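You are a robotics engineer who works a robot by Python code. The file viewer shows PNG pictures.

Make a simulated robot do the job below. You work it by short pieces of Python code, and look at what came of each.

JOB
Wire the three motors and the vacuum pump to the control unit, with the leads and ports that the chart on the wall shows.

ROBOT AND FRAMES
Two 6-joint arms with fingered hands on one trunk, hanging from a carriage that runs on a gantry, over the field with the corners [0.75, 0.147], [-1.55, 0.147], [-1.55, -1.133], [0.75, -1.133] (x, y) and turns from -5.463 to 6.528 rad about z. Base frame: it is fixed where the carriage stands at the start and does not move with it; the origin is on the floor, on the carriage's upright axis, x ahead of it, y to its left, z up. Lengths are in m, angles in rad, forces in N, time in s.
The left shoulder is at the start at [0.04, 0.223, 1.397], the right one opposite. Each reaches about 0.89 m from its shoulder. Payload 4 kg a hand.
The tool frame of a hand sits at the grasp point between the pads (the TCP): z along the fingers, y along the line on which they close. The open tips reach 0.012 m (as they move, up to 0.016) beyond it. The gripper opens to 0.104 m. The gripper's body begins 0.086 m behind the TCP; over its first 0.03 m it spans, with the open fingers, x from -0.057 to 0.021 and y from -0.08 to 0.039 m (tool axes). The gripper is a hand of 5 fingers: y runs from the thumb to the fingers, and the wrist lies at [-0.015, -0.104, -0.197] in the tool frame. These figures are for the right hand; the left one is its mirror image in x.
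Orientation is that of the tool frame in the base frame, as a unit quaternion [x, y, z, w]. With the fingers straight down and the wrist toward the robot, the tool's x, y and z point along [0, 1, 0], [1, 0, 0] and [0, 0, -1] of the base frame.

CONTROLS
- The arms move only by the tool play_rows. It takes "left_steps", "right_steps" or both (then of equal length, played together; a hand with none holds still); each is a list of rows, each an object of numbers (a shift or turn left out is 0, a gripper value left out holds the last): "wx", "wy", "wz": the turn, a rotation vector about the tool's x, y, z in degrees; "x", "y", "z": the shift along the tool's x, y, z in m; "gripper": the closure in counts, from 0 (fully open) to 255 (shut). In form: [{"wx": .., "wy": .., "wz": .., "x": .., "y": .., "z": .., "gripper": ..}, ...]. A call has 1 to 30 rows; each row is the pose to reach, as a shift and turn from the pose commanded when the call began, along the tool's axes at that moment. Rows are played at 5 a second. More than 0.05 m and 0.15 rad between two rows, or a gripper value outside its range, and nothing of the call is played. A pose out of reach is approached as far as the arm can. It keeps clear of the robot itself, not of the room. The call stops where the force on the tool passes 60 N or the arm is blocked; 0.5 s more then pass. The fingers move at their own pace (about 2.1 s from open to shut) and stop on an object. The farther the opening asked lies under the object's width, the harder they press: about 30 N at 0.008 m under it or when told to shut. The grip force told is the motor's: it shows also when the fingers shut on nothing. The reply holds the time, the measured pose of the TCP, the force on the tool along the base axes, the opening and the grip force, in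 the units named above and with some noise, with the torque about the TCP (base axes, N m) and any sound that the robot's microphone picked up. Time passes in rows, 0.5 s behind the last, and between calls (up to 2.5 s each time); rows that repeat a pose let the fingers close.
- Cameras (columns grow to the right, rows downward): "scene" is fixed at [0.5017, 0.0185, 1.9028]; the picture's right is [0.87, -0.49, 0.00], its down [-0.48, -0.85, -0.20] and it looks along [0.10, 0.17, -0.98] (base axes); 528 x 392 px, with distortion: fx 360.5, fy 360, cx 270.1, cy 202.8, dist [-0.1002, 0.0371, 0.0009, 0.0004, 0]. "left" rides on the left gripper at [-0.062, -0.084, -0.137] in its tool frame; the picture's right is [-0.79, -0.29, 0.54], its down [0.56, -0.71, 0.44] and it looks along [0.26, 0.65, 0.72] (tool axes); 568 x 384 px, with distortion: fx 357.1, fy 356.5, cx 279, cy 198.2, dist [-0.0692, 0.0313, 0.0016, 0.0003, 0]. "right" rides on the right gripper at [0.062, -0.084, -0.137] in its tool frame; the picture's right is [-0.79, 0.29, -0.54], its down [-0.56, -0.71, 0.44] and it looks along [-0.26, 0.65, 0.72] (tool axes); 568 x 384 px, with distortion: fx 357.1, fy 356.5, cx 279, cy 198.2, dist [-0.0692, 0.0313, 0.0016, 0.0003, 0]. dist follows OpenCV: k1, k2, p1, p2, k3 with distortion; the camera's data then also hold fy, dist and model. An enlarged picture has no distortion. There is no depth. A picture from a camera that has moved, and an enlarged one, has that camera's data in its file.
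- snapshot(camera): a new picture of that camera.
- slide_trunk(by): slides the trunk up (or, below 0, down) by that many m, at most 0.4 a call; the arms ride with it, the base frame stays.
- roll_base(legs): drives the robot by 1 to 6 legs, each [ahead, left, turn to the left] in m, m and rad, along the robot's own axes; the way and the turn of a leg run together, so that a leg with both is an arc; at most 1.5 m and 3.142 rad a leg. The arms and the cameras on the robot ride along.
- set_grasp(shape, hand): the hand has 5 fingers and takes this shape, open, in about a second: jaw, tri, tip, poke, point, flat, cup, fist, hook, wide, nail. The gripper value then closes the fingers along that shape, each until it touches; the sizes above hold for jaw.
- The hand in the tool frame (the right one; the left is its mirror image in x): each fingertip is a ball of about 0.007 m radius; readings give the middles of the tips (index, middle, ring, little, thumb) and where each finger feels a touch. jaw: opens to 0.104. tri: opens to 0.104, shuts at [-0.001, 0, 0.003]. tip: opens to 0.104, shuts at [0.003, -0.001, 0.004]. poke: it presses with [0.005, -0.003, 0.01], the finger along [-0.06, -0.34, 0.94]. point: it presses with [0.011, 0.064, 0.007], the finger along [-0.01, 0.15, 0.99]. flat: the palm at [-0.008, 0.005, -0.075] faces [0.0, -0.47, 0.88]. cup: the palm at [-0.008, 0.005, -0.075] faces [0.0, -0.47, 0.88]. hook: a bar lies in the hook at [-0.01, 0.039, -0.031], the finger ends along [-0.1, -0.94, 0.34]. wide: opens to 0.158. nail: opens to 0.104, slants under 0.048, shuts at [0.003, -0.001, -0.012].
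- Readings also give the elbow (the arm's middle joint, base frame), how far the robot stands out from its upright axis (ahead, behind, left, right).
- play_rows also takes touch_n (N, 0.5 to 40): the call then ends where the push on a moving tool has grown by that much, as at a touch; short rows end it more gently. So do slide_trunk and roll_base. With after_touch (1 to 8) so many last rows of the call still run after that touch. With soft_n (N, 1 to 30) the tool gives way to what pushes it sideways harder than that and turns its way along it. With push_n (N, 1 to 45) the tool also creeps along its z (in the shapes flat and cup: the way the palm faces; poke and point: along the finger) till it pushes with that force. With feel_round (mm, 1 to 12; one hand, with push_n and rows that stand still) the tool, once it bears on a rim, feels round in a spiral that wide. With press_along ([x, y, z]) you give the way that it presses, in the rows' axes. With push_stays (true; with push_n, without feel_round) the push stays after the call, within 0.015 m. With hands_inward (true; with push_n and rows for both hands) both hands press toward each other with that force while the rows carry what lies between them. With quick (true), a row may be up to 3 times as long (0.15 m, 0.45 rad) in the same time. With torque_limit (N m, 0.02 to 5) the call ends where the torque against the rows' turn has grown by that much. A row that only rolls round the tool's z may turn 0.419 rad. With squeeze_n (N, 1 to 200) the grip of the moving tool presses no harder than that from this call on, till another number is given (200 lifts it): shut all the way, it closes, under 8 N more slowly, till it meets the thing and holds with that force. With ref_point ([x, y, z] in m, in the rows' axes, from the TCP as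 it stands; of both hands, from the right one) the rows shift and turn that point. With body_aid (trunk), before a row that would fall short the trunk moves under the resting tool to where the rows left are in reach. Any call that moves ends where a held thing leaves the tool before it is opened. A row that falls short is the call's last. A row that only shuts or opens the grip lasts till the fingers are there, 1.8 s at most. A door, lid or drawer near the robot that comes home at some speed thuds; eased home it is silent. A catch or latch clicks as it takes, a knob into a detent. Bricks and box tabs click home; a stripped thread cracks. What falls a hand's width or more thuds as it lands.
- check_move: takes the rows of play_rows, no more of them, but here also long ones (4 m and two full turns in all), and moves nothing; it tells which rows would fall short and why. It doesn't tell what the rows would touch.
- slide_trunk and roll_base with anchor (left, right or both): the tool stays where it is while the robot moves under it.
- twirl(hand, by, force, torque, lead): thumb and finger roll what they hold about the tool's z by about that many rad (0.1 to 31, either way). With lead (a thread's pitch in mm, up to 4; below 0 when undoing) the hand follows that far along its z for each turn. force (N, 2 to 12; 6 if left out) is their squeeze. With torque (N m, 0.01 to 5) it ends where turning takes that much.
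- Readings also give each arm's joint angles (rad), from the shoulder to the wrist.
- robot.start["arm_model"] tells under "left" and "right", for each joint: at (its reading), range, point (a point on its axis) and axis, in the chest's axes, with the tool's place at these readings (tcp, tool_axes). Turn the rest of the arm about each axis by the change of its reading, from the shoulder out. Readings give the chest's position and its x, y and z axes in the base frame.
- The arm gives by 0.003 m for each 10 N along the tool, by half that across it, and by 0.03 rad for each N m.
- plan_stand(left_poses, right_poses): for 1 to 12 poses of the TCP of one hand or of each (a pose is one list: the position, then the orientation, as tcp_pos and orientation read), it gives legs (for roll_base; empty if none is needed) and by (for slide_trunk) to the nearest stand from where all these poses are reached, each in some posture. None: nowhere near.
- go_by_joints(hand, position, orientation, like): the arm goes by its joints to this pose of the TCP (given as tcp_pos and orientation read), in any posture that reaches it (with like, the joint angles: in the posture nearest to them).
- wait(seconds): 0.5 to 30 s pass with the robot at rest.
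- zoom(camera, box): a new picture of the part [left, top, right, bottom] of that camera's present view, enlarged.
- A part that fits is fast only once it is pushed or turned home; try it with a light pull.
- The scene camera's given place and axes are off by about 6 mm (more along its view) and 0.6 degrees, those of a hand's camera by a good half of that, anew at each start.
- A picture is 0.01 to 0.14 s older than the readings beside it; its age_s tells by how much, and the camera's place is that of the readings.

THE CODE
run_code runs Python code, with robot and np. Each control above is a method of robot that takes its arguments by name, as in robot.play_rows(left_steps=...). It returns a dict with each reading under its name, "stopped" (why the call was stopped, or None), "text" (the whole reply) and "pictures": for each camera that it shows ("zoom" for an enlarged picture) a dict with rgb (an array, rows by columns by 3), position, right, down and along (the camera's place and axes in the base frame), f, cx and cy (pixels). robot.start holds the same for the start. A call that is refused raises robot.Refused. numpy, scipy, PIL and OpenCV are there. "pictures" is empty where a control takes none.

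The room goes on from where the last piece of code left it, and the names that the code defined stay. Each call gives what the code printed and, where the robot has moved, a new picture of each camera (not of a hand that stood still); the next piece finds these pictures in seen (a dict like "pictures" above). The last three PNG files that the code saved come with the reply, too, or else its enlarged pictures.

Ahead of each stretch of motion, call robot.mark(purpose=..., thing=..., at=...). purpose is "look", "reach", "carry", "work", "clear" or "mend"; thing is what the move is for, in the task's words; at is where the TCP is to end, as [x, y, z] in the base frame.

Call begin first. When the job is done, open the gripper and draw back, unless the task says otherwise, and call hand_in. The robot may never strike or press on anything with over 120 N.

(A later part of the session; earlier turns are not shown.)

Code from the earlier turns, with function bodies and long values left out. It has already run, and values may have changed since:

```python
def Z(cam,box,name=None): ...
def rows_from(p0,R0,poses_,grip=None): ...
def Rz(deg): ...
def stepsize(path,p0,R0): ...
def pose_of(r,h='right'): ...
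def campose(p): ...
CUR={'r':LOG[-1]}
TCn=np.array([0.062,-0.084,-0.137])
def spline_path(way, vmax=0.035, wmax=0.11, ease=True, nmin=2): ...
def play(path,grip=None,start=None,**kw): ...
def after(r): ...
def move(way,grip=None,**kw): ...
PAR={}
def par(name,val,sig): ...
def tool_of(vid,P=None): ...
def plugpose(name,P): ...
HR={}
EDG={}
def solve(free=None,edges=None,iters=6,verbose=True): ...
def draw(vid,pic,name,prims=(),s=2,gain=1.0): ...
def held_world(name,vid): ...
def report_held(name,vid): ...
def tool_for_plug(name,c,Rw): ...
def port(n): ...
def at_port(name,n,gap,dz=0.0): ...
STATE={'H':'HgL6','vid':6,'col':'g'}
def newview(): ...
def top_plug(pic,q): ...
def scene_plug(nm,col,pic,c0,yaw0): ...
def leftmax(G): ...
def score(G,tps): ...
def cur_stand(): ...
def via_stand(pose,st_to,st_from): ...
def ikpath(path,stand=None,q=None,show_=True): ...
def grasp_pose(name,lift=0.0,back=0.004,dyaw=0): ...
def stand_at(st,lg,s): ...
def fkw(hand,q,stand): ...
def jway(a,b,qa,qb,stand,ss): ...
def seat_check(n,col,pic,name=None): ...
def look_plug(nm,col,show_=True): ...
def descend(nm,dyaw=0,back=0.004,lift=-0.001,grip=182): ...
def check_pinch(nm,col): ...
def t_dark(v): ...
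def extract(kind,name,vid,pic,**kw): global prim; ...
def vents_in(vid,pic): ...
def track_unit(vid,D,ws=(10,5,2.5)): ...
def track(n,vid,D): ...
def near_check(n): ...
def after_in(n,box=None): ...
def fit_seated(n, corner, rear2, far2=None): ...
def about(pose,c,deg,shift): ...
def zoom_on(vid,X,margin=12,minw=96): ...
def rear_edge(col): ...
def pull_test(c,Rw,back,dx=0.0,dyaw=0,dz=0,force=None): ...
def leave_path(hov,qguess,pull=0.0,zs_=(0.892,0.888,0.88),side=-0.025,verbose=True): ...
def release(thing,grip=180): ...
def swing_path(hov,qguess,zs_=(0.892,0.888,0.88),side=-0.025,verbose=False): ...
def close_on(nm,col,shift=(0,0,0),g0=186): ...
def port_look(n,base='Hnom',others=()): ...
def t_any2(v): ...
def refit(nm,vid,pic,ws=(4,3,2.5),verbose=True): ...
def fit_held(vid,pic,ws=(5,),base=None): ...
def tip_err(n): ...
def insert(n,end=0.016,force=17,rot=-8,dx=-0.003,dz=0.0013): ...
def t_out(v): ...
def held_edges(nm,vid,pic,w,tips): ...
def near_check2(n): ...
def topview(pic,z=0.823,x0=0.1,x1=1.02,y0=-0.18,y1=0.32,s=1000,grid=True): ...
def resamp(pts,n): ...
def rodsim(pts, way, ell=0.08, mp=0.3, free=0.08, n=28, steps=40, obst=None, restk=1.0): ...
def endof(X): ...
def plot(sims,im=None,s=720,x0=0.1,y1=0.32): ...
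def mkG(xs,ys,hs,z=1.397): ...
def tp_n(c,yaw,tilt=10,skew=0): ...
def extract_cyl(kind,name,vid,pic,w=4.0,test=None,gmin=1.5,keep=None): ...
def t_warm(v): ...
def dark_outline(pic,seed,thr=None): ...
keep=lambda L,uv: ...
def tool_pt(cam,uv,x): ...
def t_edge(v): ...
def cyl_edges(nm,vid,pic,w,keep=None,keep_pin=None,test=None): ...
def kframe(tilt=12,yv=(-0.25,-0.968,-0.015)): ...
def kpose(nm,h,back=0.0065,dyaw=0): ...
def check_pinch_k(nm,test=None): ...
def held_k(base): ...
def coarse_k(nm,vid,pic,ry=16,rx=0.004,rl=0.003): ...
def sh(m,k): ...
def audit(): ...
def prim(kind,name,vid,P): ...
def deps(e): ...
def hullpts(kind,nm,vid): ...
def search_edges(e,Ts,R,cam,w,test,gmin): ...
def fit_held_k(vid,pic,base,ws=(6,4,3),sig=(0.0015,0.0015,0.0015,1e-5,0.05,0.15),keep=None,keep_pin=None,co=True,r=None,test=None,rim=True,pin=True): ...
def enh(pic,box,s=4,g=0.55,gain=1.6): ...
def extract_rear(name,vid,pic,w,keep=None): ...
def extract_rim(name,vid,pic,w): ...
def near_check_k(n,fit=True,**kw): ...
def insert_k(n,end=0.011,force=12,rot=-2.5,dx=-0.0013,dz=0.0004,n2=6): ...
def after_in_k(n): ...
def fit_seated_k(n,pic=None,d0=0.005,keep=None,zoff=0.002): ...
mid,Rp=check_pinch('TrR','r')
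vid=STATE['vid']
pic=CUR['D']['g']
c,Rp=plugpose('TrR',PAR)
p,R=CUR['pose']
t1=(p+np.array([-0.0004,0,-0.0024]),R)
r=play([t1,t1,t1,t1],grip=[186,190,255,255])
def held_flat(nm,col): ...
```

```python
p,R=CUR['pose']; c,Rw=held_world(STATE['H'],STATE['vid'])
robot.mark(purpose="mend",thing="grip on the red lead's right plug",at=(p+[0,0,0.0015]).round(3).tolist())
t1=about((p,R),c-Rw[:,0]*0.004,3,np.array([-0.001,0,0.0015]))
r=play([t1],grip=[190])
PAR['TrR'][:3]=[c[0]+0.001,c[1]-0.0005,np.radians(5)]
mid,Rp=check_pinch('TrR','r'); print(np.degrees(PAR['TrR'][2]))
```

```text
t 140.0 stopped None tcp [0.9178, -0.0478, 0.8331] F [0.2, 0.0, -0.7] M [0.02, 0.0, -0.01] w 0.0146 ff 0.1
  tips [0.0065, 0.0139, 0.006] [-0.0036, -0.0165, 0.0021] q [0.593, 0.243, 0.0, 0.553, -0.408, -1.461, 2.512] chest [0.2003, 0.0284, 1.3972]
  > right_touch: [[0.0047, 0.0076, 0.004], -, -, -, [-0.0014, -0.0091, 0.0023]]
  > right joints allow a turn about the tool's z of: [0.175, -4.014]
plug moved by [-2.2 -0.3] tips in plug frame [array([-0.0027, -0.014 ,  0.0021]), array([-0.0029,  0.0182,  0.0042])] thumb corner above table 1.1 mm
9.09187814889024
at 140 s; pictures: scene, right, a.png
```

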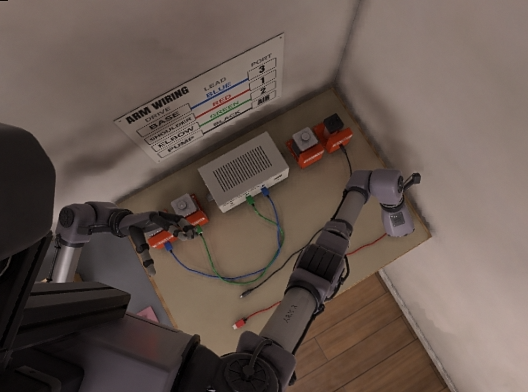

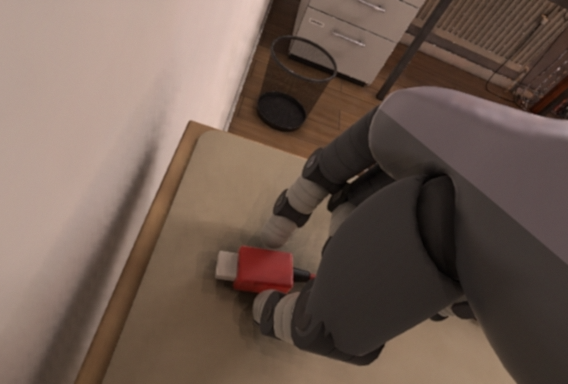

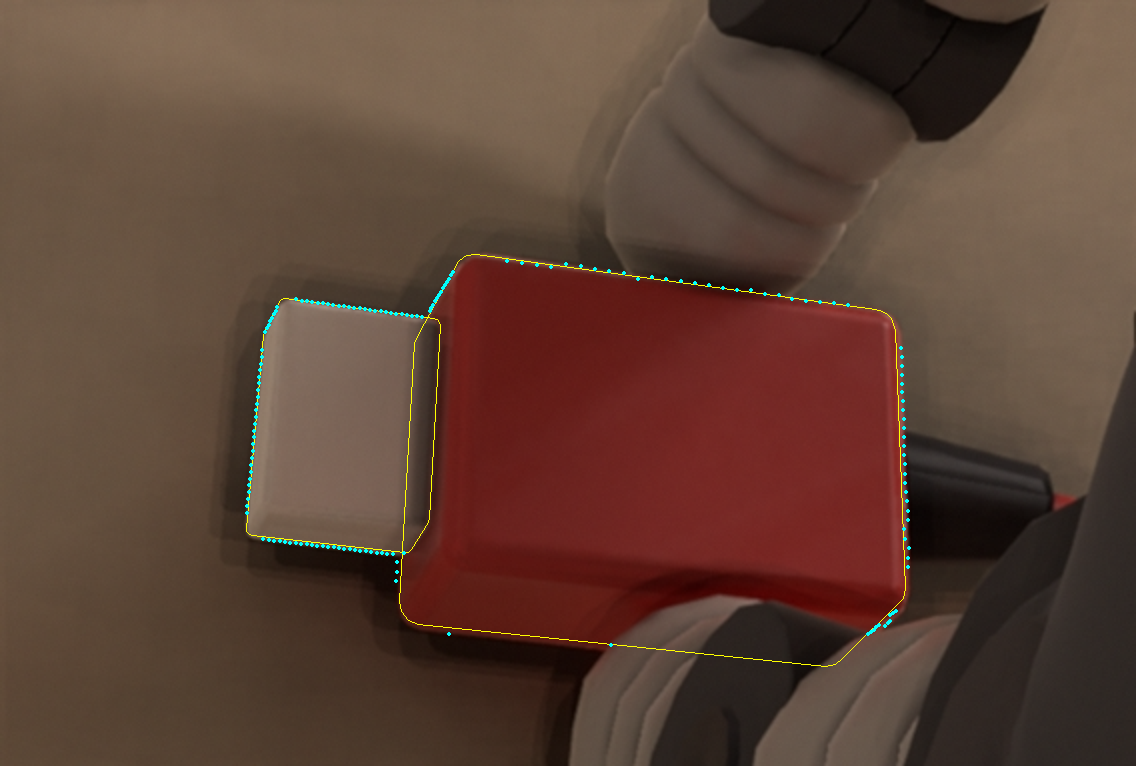

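```python
p,R=CUR['pose']; c,Rp=plugpose('TrR',PAR)
t1=about((p,R),c-Rp[:,0]*0.003,4,Rp@np.array([-0.0016,-0.0005,0]))
r=play([t1,t1],grip=[190,190])
mid,Rp=check_pinch('TrR','r'); print(np.degrees(PAR['TrR'][2]),mid)
```

```text
t 140.8 stopped None tcp [0.9152, -0.0488, 0.8338] F [0.5, 0.1, -0.4] M [0.04, 0.02, 0.02] w 0.0278 ff 0.1
  tips [0.007, 0.0199, 0.0046] [-0.0004, -0.0209, 0.003] q [0.534, 0.244, 0.0, 0.654, -0.414, -1.466, 2.45] chest [0.1998, 0.0281, 1.3972]
  > right joints allow a turn about the tool's z of: [0.349, -4.014]
plug moved by [0.2 0.3] tips in plug frame [array([-0.006 , -0.0206,  0.0038]), array([-0.0033,  0.0208,  0.0045])] thumb corner above table 1.2 mm
8.095573707297335 [-0.0046  0.0001  0.0041]
at 141 s; pictures: scene, right, a.png
```

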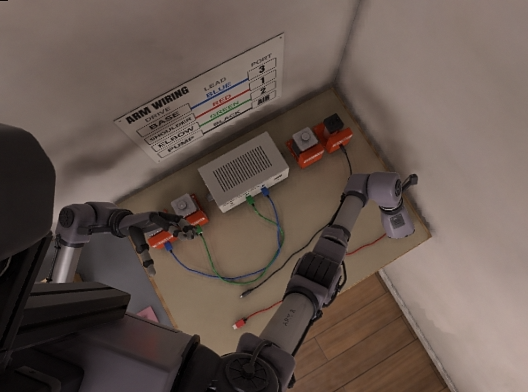

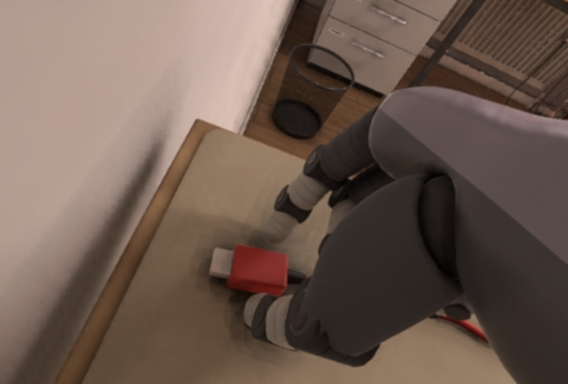

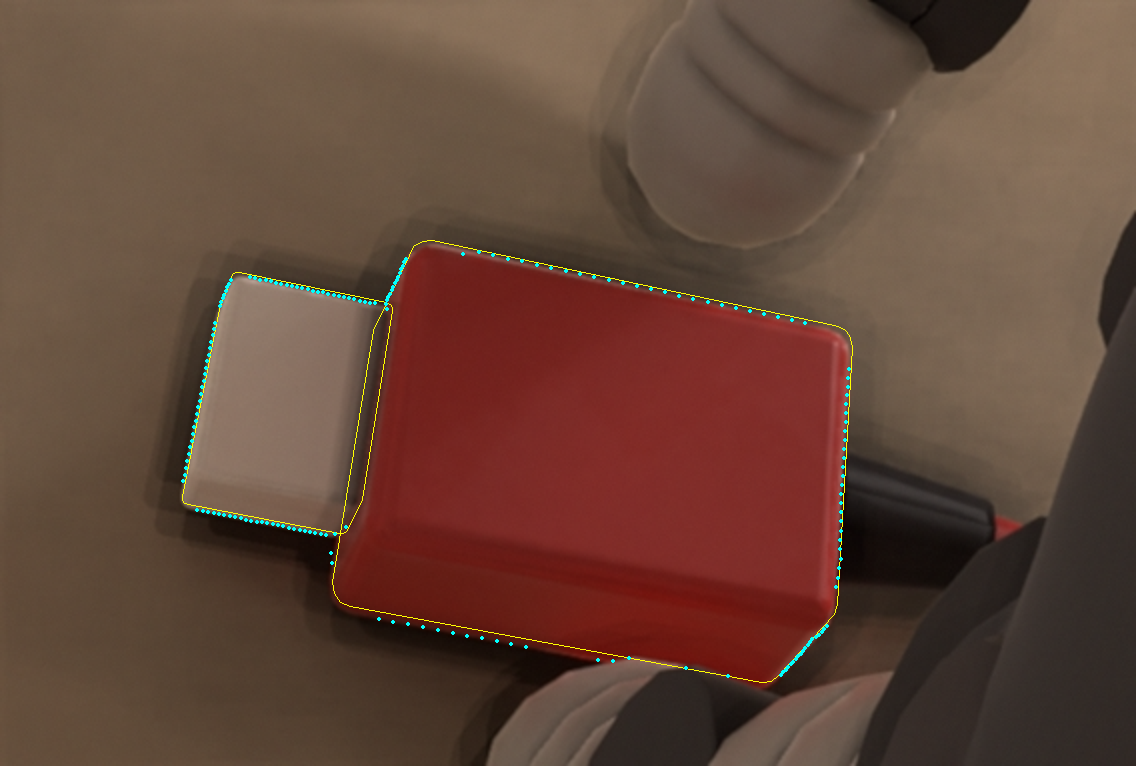

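```python
p,R=CUR['pose']; t1=(p+Rp@np.array([-0.0003,0.0002,-0.0005]),R)
r=play([t1,t1,t1],grip=[190,255,255]); held_flat('TrR','r')
```

```text
t 142.3 stopped None tcp [0.9157, -0.0484, 0.8328] F [-0.5, -0.7, 0.2] M [-0.01, 0.01, 0.0] w 0.0141 ff 20.3
  tips [0.0073, 0.0117, 0.003] [-0.0041, -0.0134, 0.0014] q [0.534, 0.244, 0.0, 0.653, -0.414, -1.464, 2.45] chest [0.2001, 0.0282, 1.3972]
  > right_mean force: [0.11, 0.01, 0.1]
  > right_touch: [[0.0051, 0.0091, 0.0028], -, -, -, [-0.002, -0.0078, 0.0023]]
  > right joints allow a turn about the tool's z of: [0.349, -4.014]
plug centre [ 0.9212 -0.0481  0.8267] yaw,pitch(down+),roll [17.79 -1.24 -2.67] tip [ 0.9422 -0.0414  0.8272]
 tips in plug frame [array([-0.0034, -0.0127,  0.005 ]), array([-0.0037,  0.0149,  0.0055])] touch [array([-0.0043, -0.0095,  0.0048]), array([-0.0039,  0.0089,  0.0047])]
at 142 s; pictures: scene, right, a.png
```

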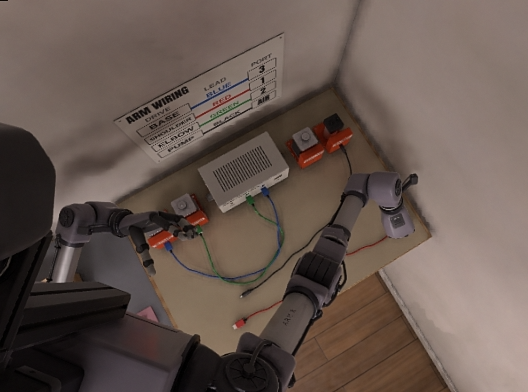

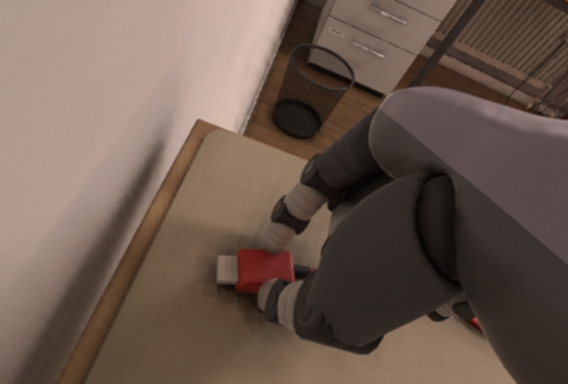

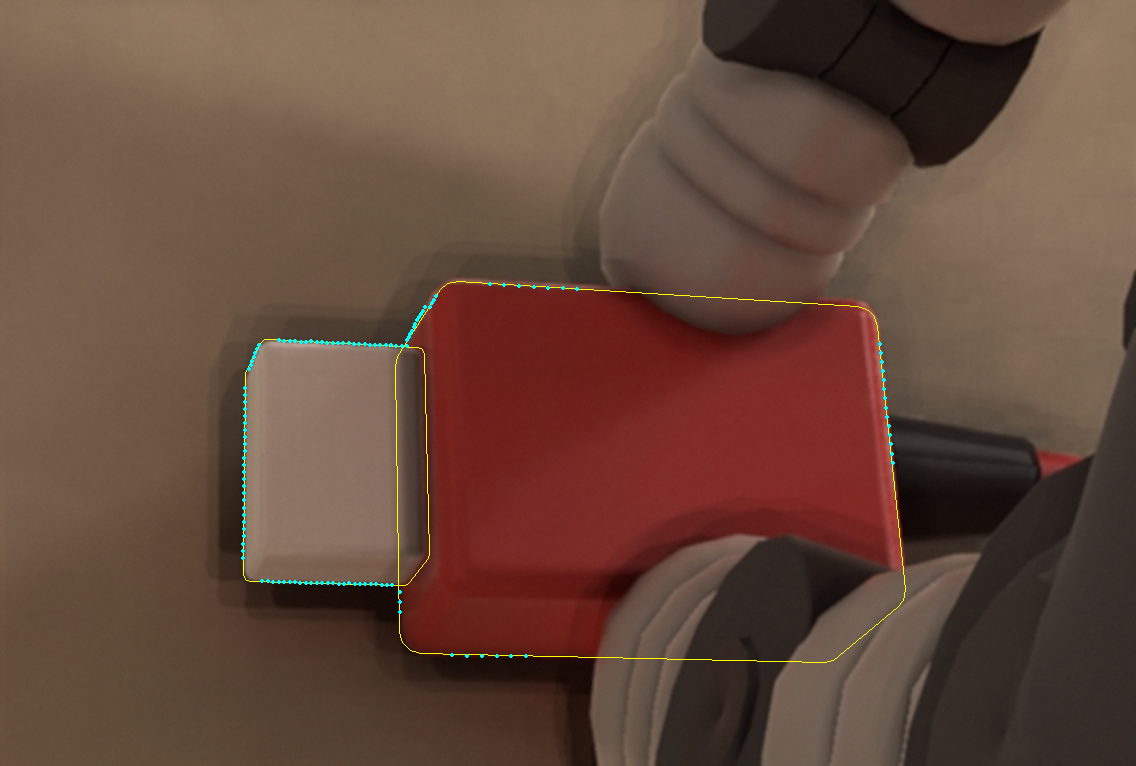

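```python
p,R=CUR['pose']; tgt=at_port('Hb38','SH',0.05)
way=[(p+[-0.001,0.001,0.016],R,0.012),tool_for_plug('Hb38',[0.895,0.005,0.872],Rz(35))+(0.03,),tool_for_plug('Hb38',[0.825,0.095,0.88],Rz(66))+(0.035,),tgt+(0.03,)]
path=spline_path([(p,R)]+way,wmax=0.12); print(len(path),stepsize(path,p,R)); ikpath(path); print(np.array([a for a,b in path]).round(3).T)
ikpath([tgt,at_port('Hb38','SH',-0.012)])
robot.mark(purpose="carry",thing="red lead's right plug to the SHOULDER motor's port",at=at_port('Hb38','SH',0.002)[0].round(3).tolist())
r=play(path); port_look('SH',base='Hb38')
```

```text
15 (np.float64(0.0262), 0.1215)
ik: min margin 0.30 min sv 0.060 max err 0.0002 end q [ 0.14 -0.1   0.    1.45 -0.54 -1.14  1.22]
[[ 0.915  0.914  0.912  0.906  0.897  0.888  0.876  0.86   0.843  0.828  0.815  0.804  0.795  0.787  0.78 ]
 [-0.048 -0.048 -0.043 -0.031 -0.015  0.001  0.018  0.037  0.058  0.078  0.098  0.117  0.135  0.152  0.167]
 [ 0.841  0.85   0.858  0.866  0.873  0.878  0.881  0.883  0.885  0.886  0.886  0.883  0.878  0.872  0.867]]
ik: min margin 0.22 min sv 0.118 max err 0.0002 end q [ 0.26 -0.19  0.    1.26 -0.65 -1.1   1.29]
t 145.7 stopped None tcp [0.7785, 0.1662, 0.8656] F [-0.5, 0.3, -1.0] M [0.01, -0.03, 0.0] w 0.012 ff 19.5
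  tips [0.0068, 0.0113, 0.0042] [-0.0001, -0.0144, 0.0032] q [0.131, -0.105, 0.0, 1.45, -0.546, -1.136, 1.211] chest [0.2001, 0.0283, 1.3972]
  > right_touch: [[0.0063, 0.009, 0.0036], -, -, -, [0.0013, -0.0085, 0.0028]]
  > right joints allow a turn about the tool's z of: [1.92, -3.84]
v60 [-0.37 -0.11 -0.32 -0.49 -0.37  0.31] +- [0.08 0.04 0.19 0.74 0.85 0.71]
res [('bHr60:60', 43, 0.3), ('tHr60:60', 82, 0.12), ('bSH:60', 64, 0.9), ('lSH:60', 85, 0.27), ('fSH:60', 94, 0.2)]
plug centre [0.7791 0.1745 0.8582] yaw,pitch(down+),roll [88.34 -0.22  0.26] tip [0.7797 0.1965 0.8583]
 tips in plug frame [array([-0.0035, -0.0119,  0.0045]), array([-0.0036,  0.0147,  0.0055])] touch [array([-0.0035, -0.0095,  0.0051]), array([-0.0039,  0.0087,  0.0059])]
tip - port (mm) [ -1.03 -50.58  -2.45] yaw 88.3 pitch(down+) -0.2 roll 0.3
at 146 s; pictures: scene, right, a.png, b.png
```

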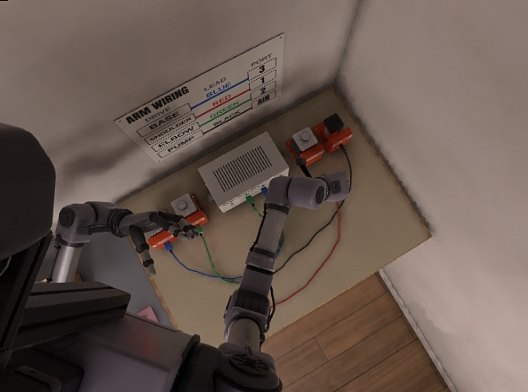

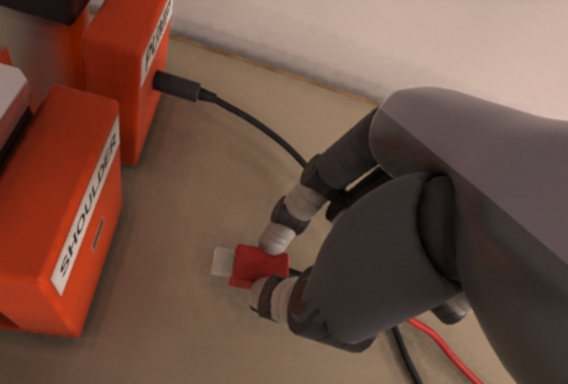

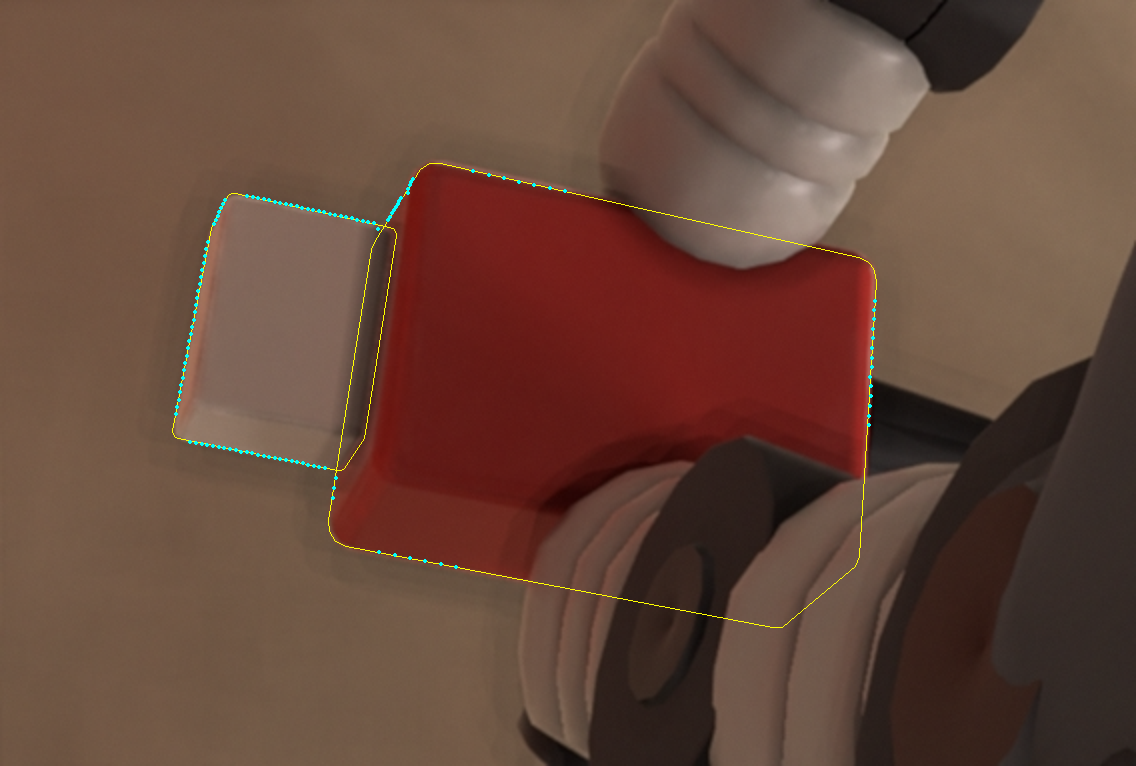

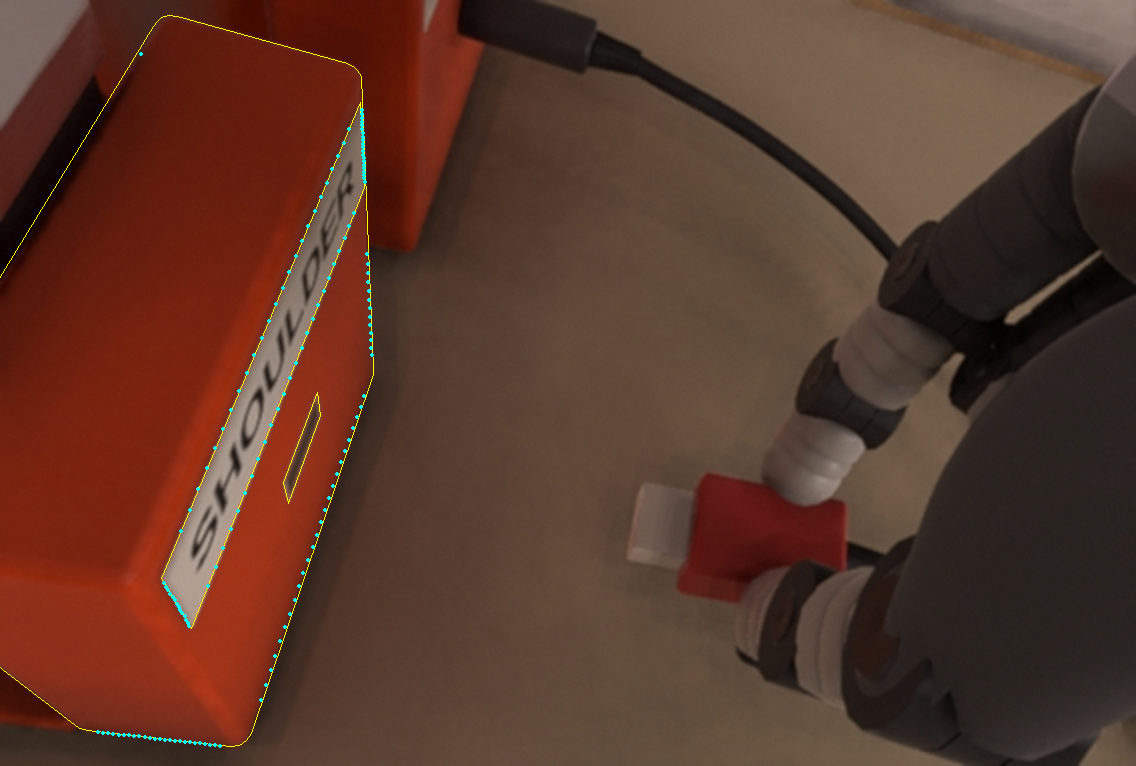

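```python
r=move([at_port(STATE['H'],'SH',0.005)],vmax=0.012,wmax=0.03)
near_check('SH')
```

```text
t 147.1 stopped None tcp [0.7806, 0.2122, 0.8678] F [0.6, 0.5, 0.5] M [0.0, 0.01, 0.03] w 0.012 ff 20.7
  tips [0.0068, 0.0113, 0.0042] [-0.0001, -0.0144, 0.0032] q [0.223, -0.161, 0.0, 1.325, -0.604, -1.108, 1.225] chest [0.2001, 0.0284, 1.3972]
  > right_touch: [[0.0056, 0.0092, 0.0027], -, -, -, [0.001, -0.0094, 0.0026]]
  > right joints allow a turn about the tool's z of: [1.745, -3.142]
v61 [-0.13  0.14  0.07  0.39  0.24 -0.23] +- [0.11 0.07 0.48 0.91 0.97 0.93]
res [('bSH:61', 77, 0.21)]
with the former hold:
tip - port (mm) [ 0.86 -5.64 -0.26] yaw 89.8 pitch(down+) -0.2 roll 0.2
at 147 s; pictures: scene, right, b.png, a.png
```

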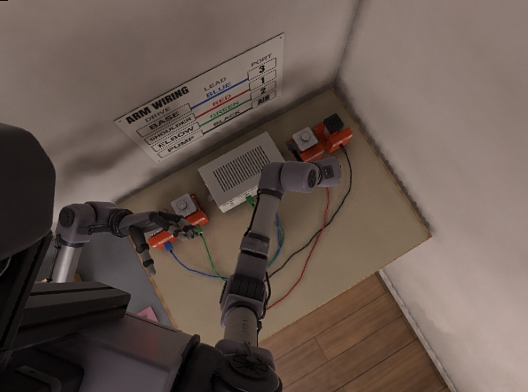

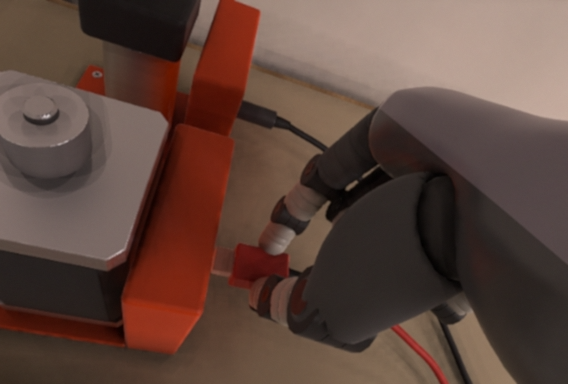

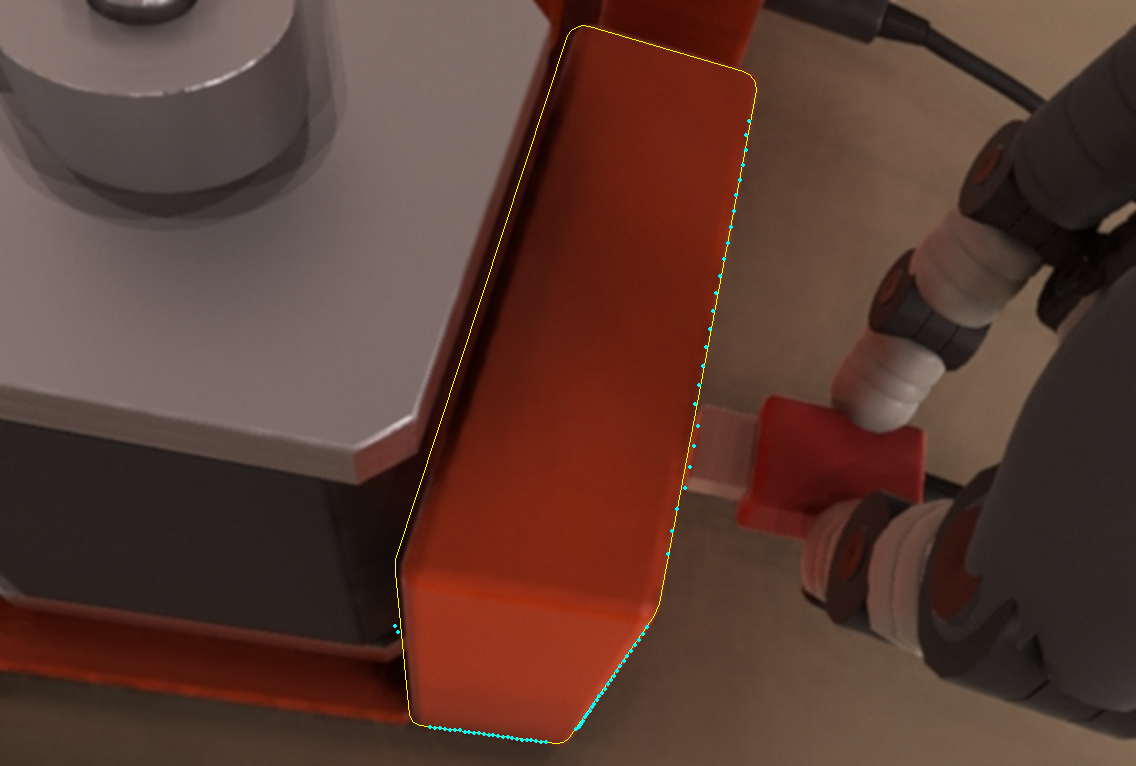

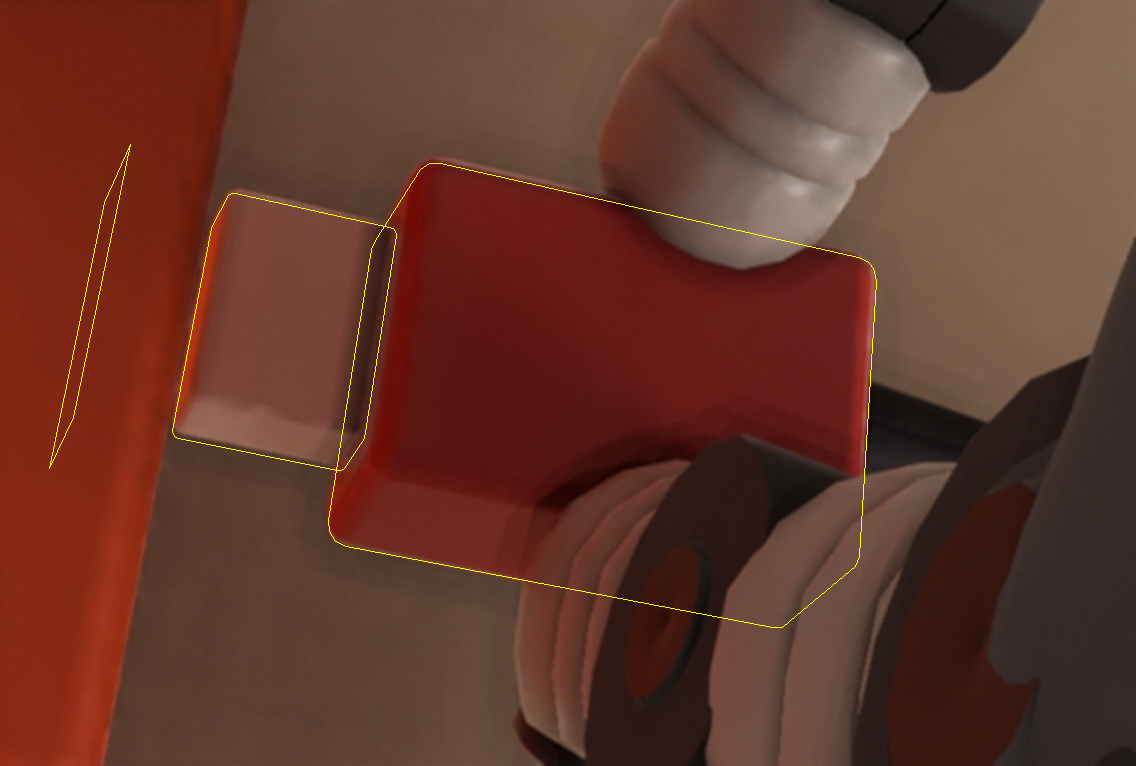

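```python
robot.mark(purpose="work",thing="red lead's plug into the SHOULDER motor's port",at=at_port(STATE['H'],'SH',-0.009)[0].round(3).tolist())
r=insert('SH',end=0.016,force=17,rot=-6,dx=-0.0027,dz=0.0006)
after_in('SH')
```

```text
t 149.9 stopped None tcp [0.7799, 0.2225, 0.869] F [0.6, -5.9, 1.8] M [0.02, -0.05, -0.05] w 0.0128 ff 20.2
  tips [0.0068, 0.0128, 0.0038] [-0.0013, -0.0121, 0.0014] q [0.248, -0.19, 0.0, 1.276, -0.675, -1.121, 1.307] chest [0.2003, 0.0285, 1.3973]
  > right_touch: [[0.0046, 0.0089, 0.0043], -, -, -, [-0.0003, -0.0078, 0.0019]]
  > right hand out of reach, approached as far as the arm can: row 11 (row 11: the arm would meet the robot's body; short by 0.004 m and 0.035 rad)
  > right joints allow a turn about the tool's z of: [0.0, -3.142]
v62 [-0.58 -0.78  0.13  0.45  0.23  0.04] +- [0.1  0.08 0.34 0.93 0.94 0.93]
res [('bSH:62', 110, 0.3)]
tip - port (mm) [0.66 4.46 1.21] yaw 86.7 pitch(down+) 0.0 roll -0.2
at 150 s; pictures: scene, right, a.png, b.png
```

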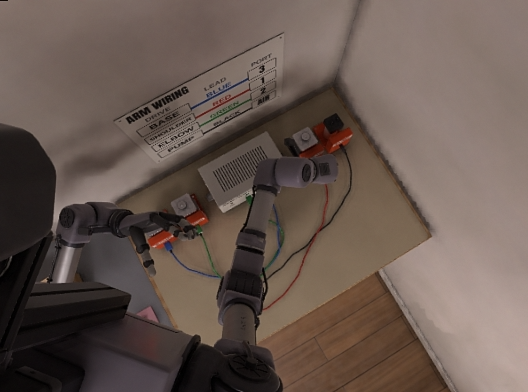

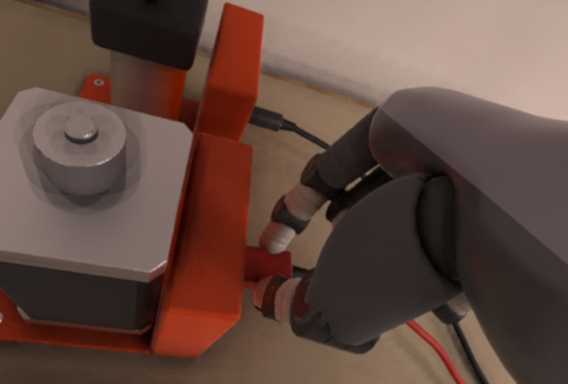

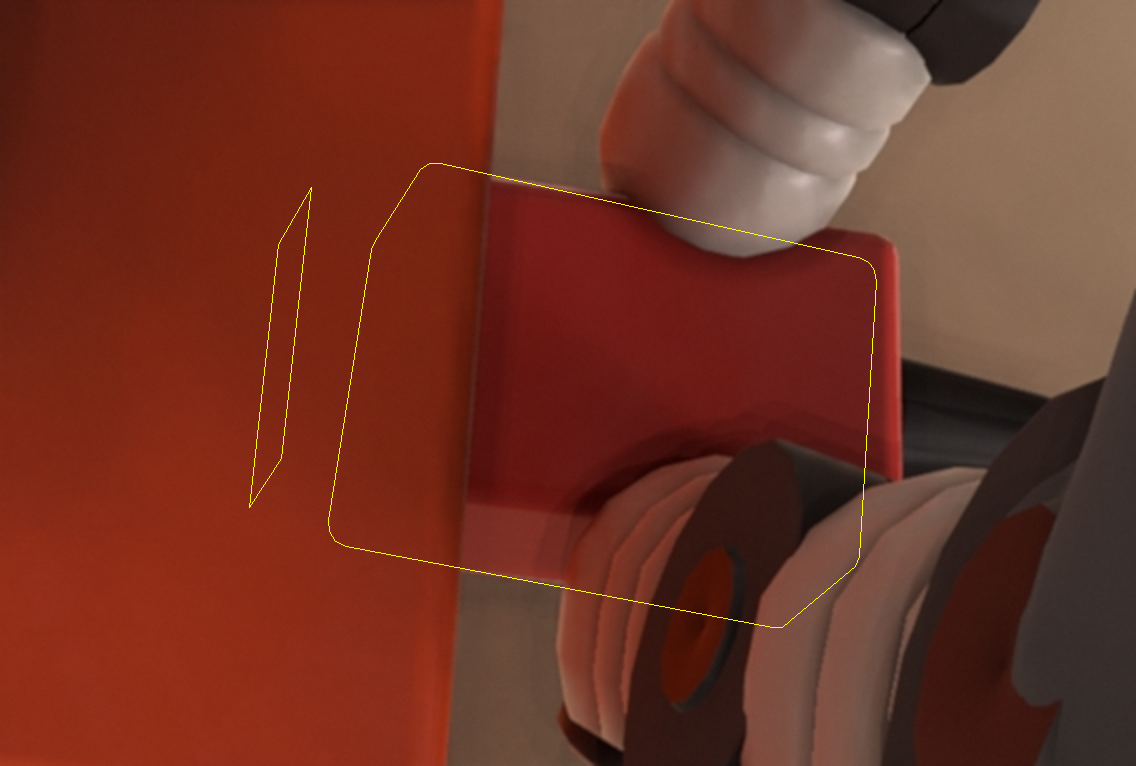

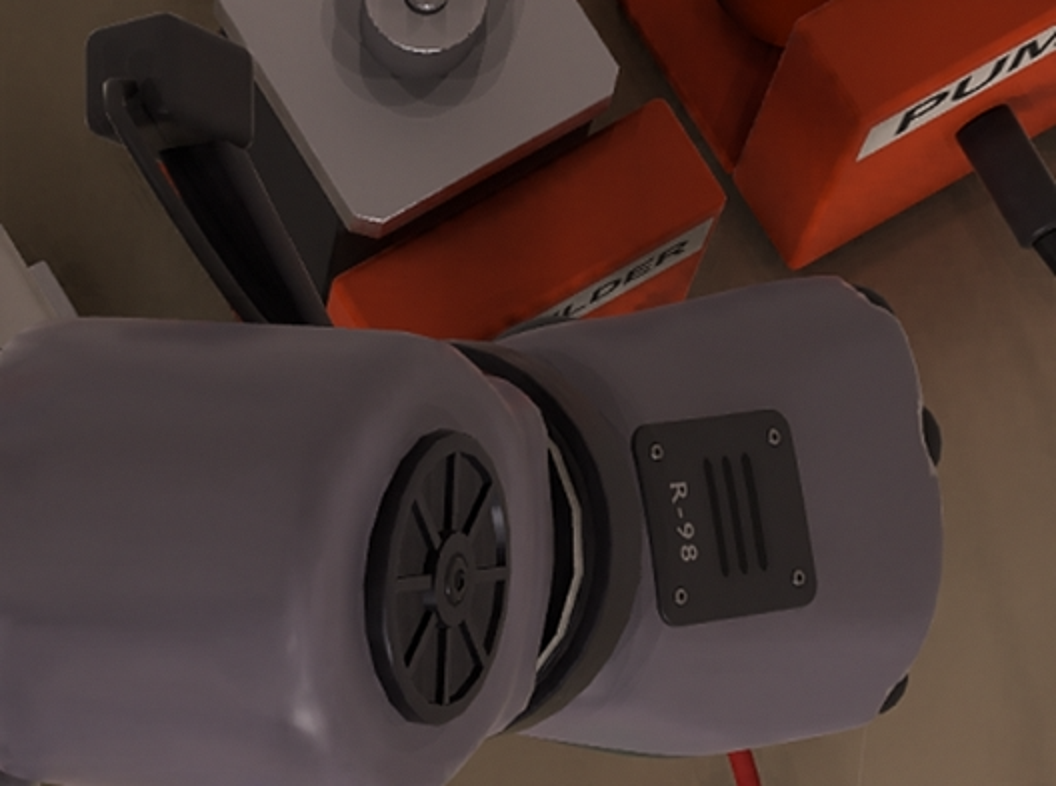

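```python
a,b=rear_edge('r') if False else (None,None)
p,R=CUR['pose']; pin=p+R@plugpose(STATE['H'],PAR)[0]+[0,-0.004,0]
path=[about((p,R),pin,-2.5*s_,np.array([-0.001*s_,0.008*s_,0])) for s_ in (0.25,0.5,0.75,1)]
print(robot.check_move(right_steps=rows_from(p,R,path,None))['text'])
st=cur_stand()
for dh in(0,0.04,0.06,0.08): 
    s2=(st[0],st[1],st[2]+dh,st[3]); print(dh,leftmax(np.array([s2]))); ikpath([about(path[-1],pin,-1,np.array([0,0.004,0]))],stand=s2)
```

```text
right hand would fall short: row 2, 3, 4 (row 2: the arm would meet the robot's body; short by 0.004 m and 0.017 rad; another posture of the arm reaches the last pose; with body_aid the robot looks for a place from which the rows are in reach)
right fingertips at the last pose, as now bent (base frame): [[0.791, 0.236, 0.866], [0.77, 0.212, 0.924], [0.761, 0.196, 0.927], [0.753, 0.181, 0.928], [0.765, 0.237, 0.867]]
0 [0.3993]
ik: min margin 0.19 min sv 0.117 max err 0.0000 end q [ 0.28 -0.21  0.    1.22 -0.73 -1.14  1.39]
0.04 [0.4004]
ik: min margin 0.22 min sv 0.120 max err 0.0000 end q [ 0.26 -0.18  0.    1.26 -0.7  -1.16  1.4 ]
0.06 [0.4007]
ik: min margin 0.24 min sv 0.122 max err 0.0000 end q [ 0.24 -0.16  0.    1.29 -0.68 -1.18  1.41]
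0.08 [0.4009]
ik: min margin 0.26 min sv 0.123 max err 0.0000 end q [ 0.23 -0.14  0.    1.31 -0.67 -1.19  1.42]
at 150 s; pictures: scene
```

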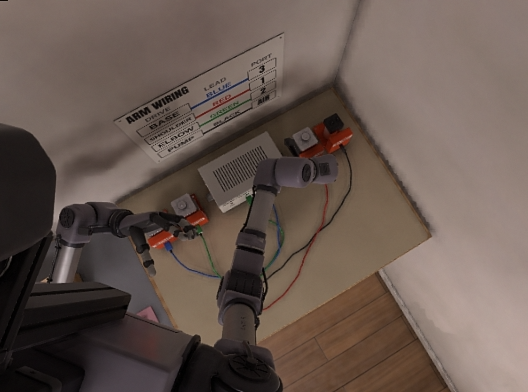

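```python
r=robot.roll_base(legs=[[0,0,0.08]],anchor='right',touch_n=10); after(r)
after_in('SH')
```

```text
t 151.4 stopped None tcp [0.7788, 0.2224, 0.8682] F [2.0, -7.7, 1.5] M [-0.01, -0.03, -0.04] w 0.0127 ff 20.2
  tips [0.0068, 0.0128, 0.0038] [-0.0013, -0.0121, 0.0014] q [0.197, -0.117, 0.0, 1.356, -0.618, -1.168, 1.339] chest [0.2005, 0.0283, 1.3973]
  > right_touch: [[0.005, 0.0089, 0.0039], -, -, -, [-0.0001, -0.0076, 0.0011]]
v63 [-0.17 -0.05  0.15  0.37  0.31 -0.12] +- [0.09 0.08 0.28 0.92 0.93 0.94]
res [('bSH:63', 91, 0.32)]
tip - port (mm) [0.64 5.15 0.43] yaw 87.0 pitch(down+) 0.3 roll -0.2
at 151 s; pictures: scene, left, a.png, b.png
```

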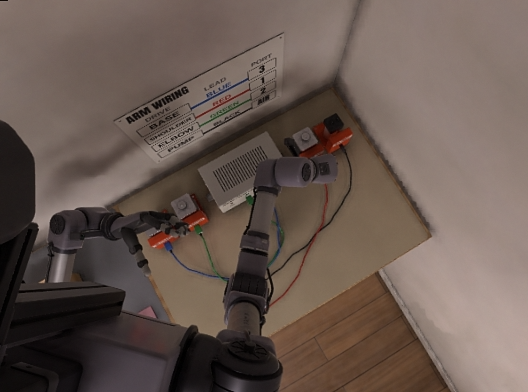

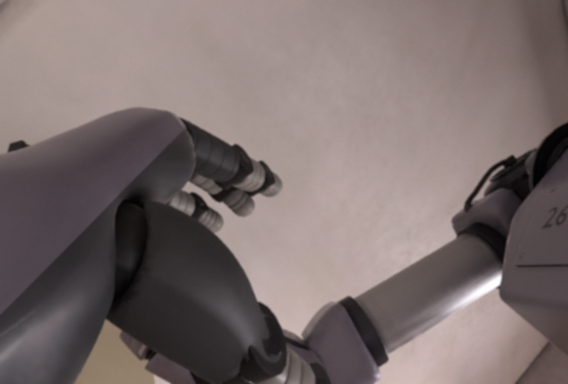

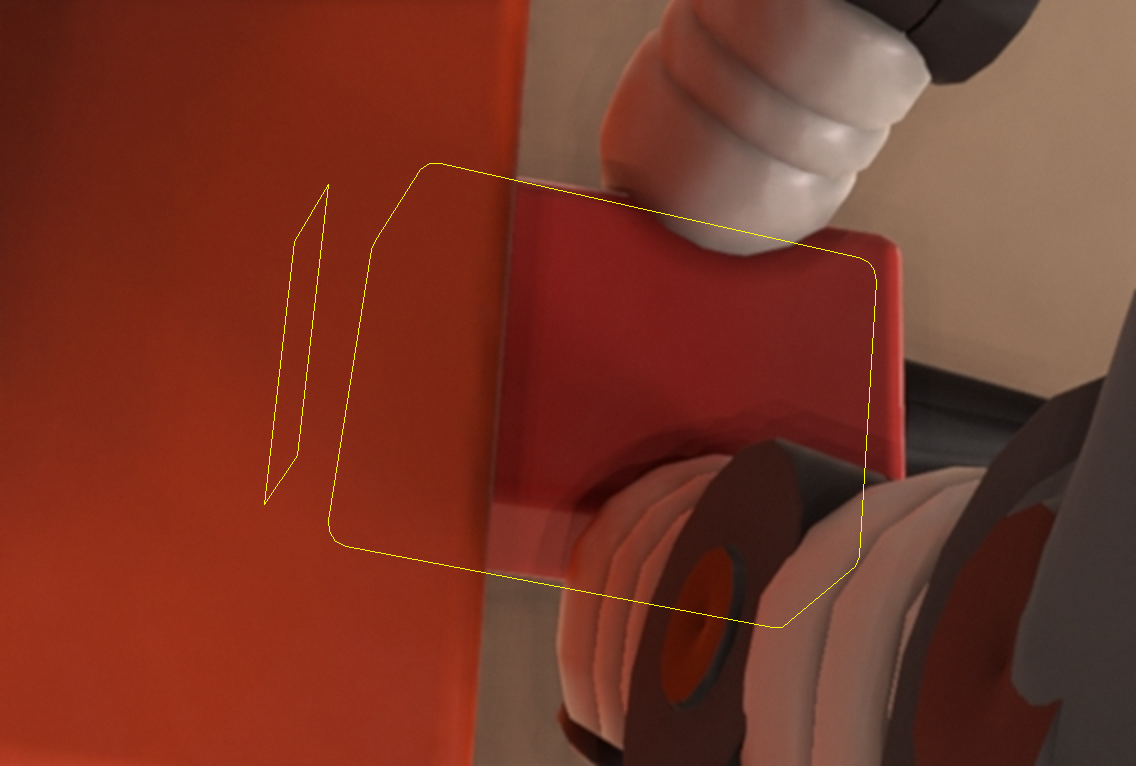

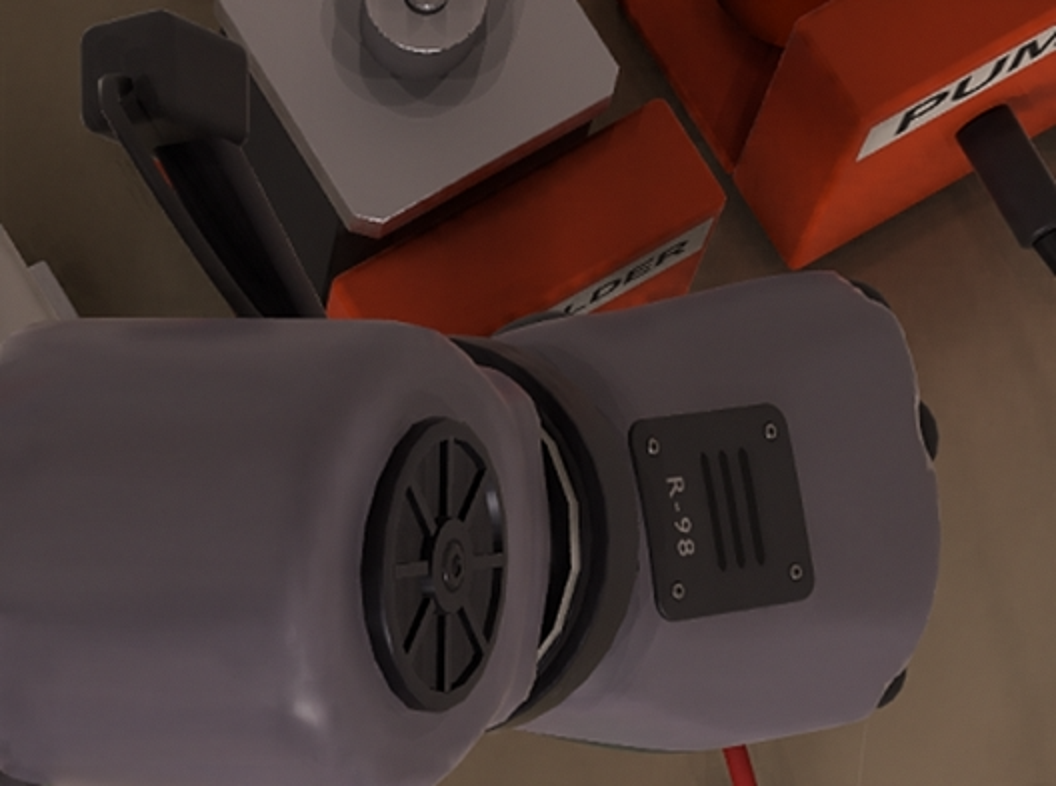

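```python
p,R=CUR['pose']; pin=port('SH')+[0,-0.022,0]
path=[about((p,R),pin,-2.5*min(1,1.5*s_),np.array([0,0.0072*s_,0.0003*s_])) for s_ in np.linspace(0,1,7)[1:]]
print(robot.check_move(right_steps=rows_from(p,R,path,None))['text'][:120])
r=play(path,touch_n=9); after_in('SH')
```

```text
every row is in reach
right fingertips at the last pose, as now bent (base frame): [[0.793, 0.234, 0.866], [0.772, 0.21,
t 152.9 stopped None tcp [0.78, 0.2242, 0.8694] F [-1.6, -11.6, 3.0] M [-0.04, 0.04, -0.03] w 0.0115 ff 19.8
  tips [0.0068, 0.0128, 0.0038] [-0.0011, -0.0131, 0.0025] q [0.216, -0.129, 0.0, 1.326, -0.654, -1.185, 1.389] chest [0.2016, 0.0271, 1.3961]
  > right_touch: [[0.0053, 0.0097, 0.0041], -, -, -, [-0.0004, -0.0078, 0.0035]]
  > right joints allow a turn about the tool's z of: [1.745, -3.665]
v64 [-0.67  0.22  0.19  0.14  0.67 -0.1 ] +- [0.09 0.09 0.2  0.97 0.96 0.97]
res [('bSH:64', 73, 0.27)]
tip - port (mm) [2.04 7.05 0.01] yaw 84.4 pitch(down+) 0.7 roll -0.5
at 153 s; pictures: scene, a.png, b.png
```

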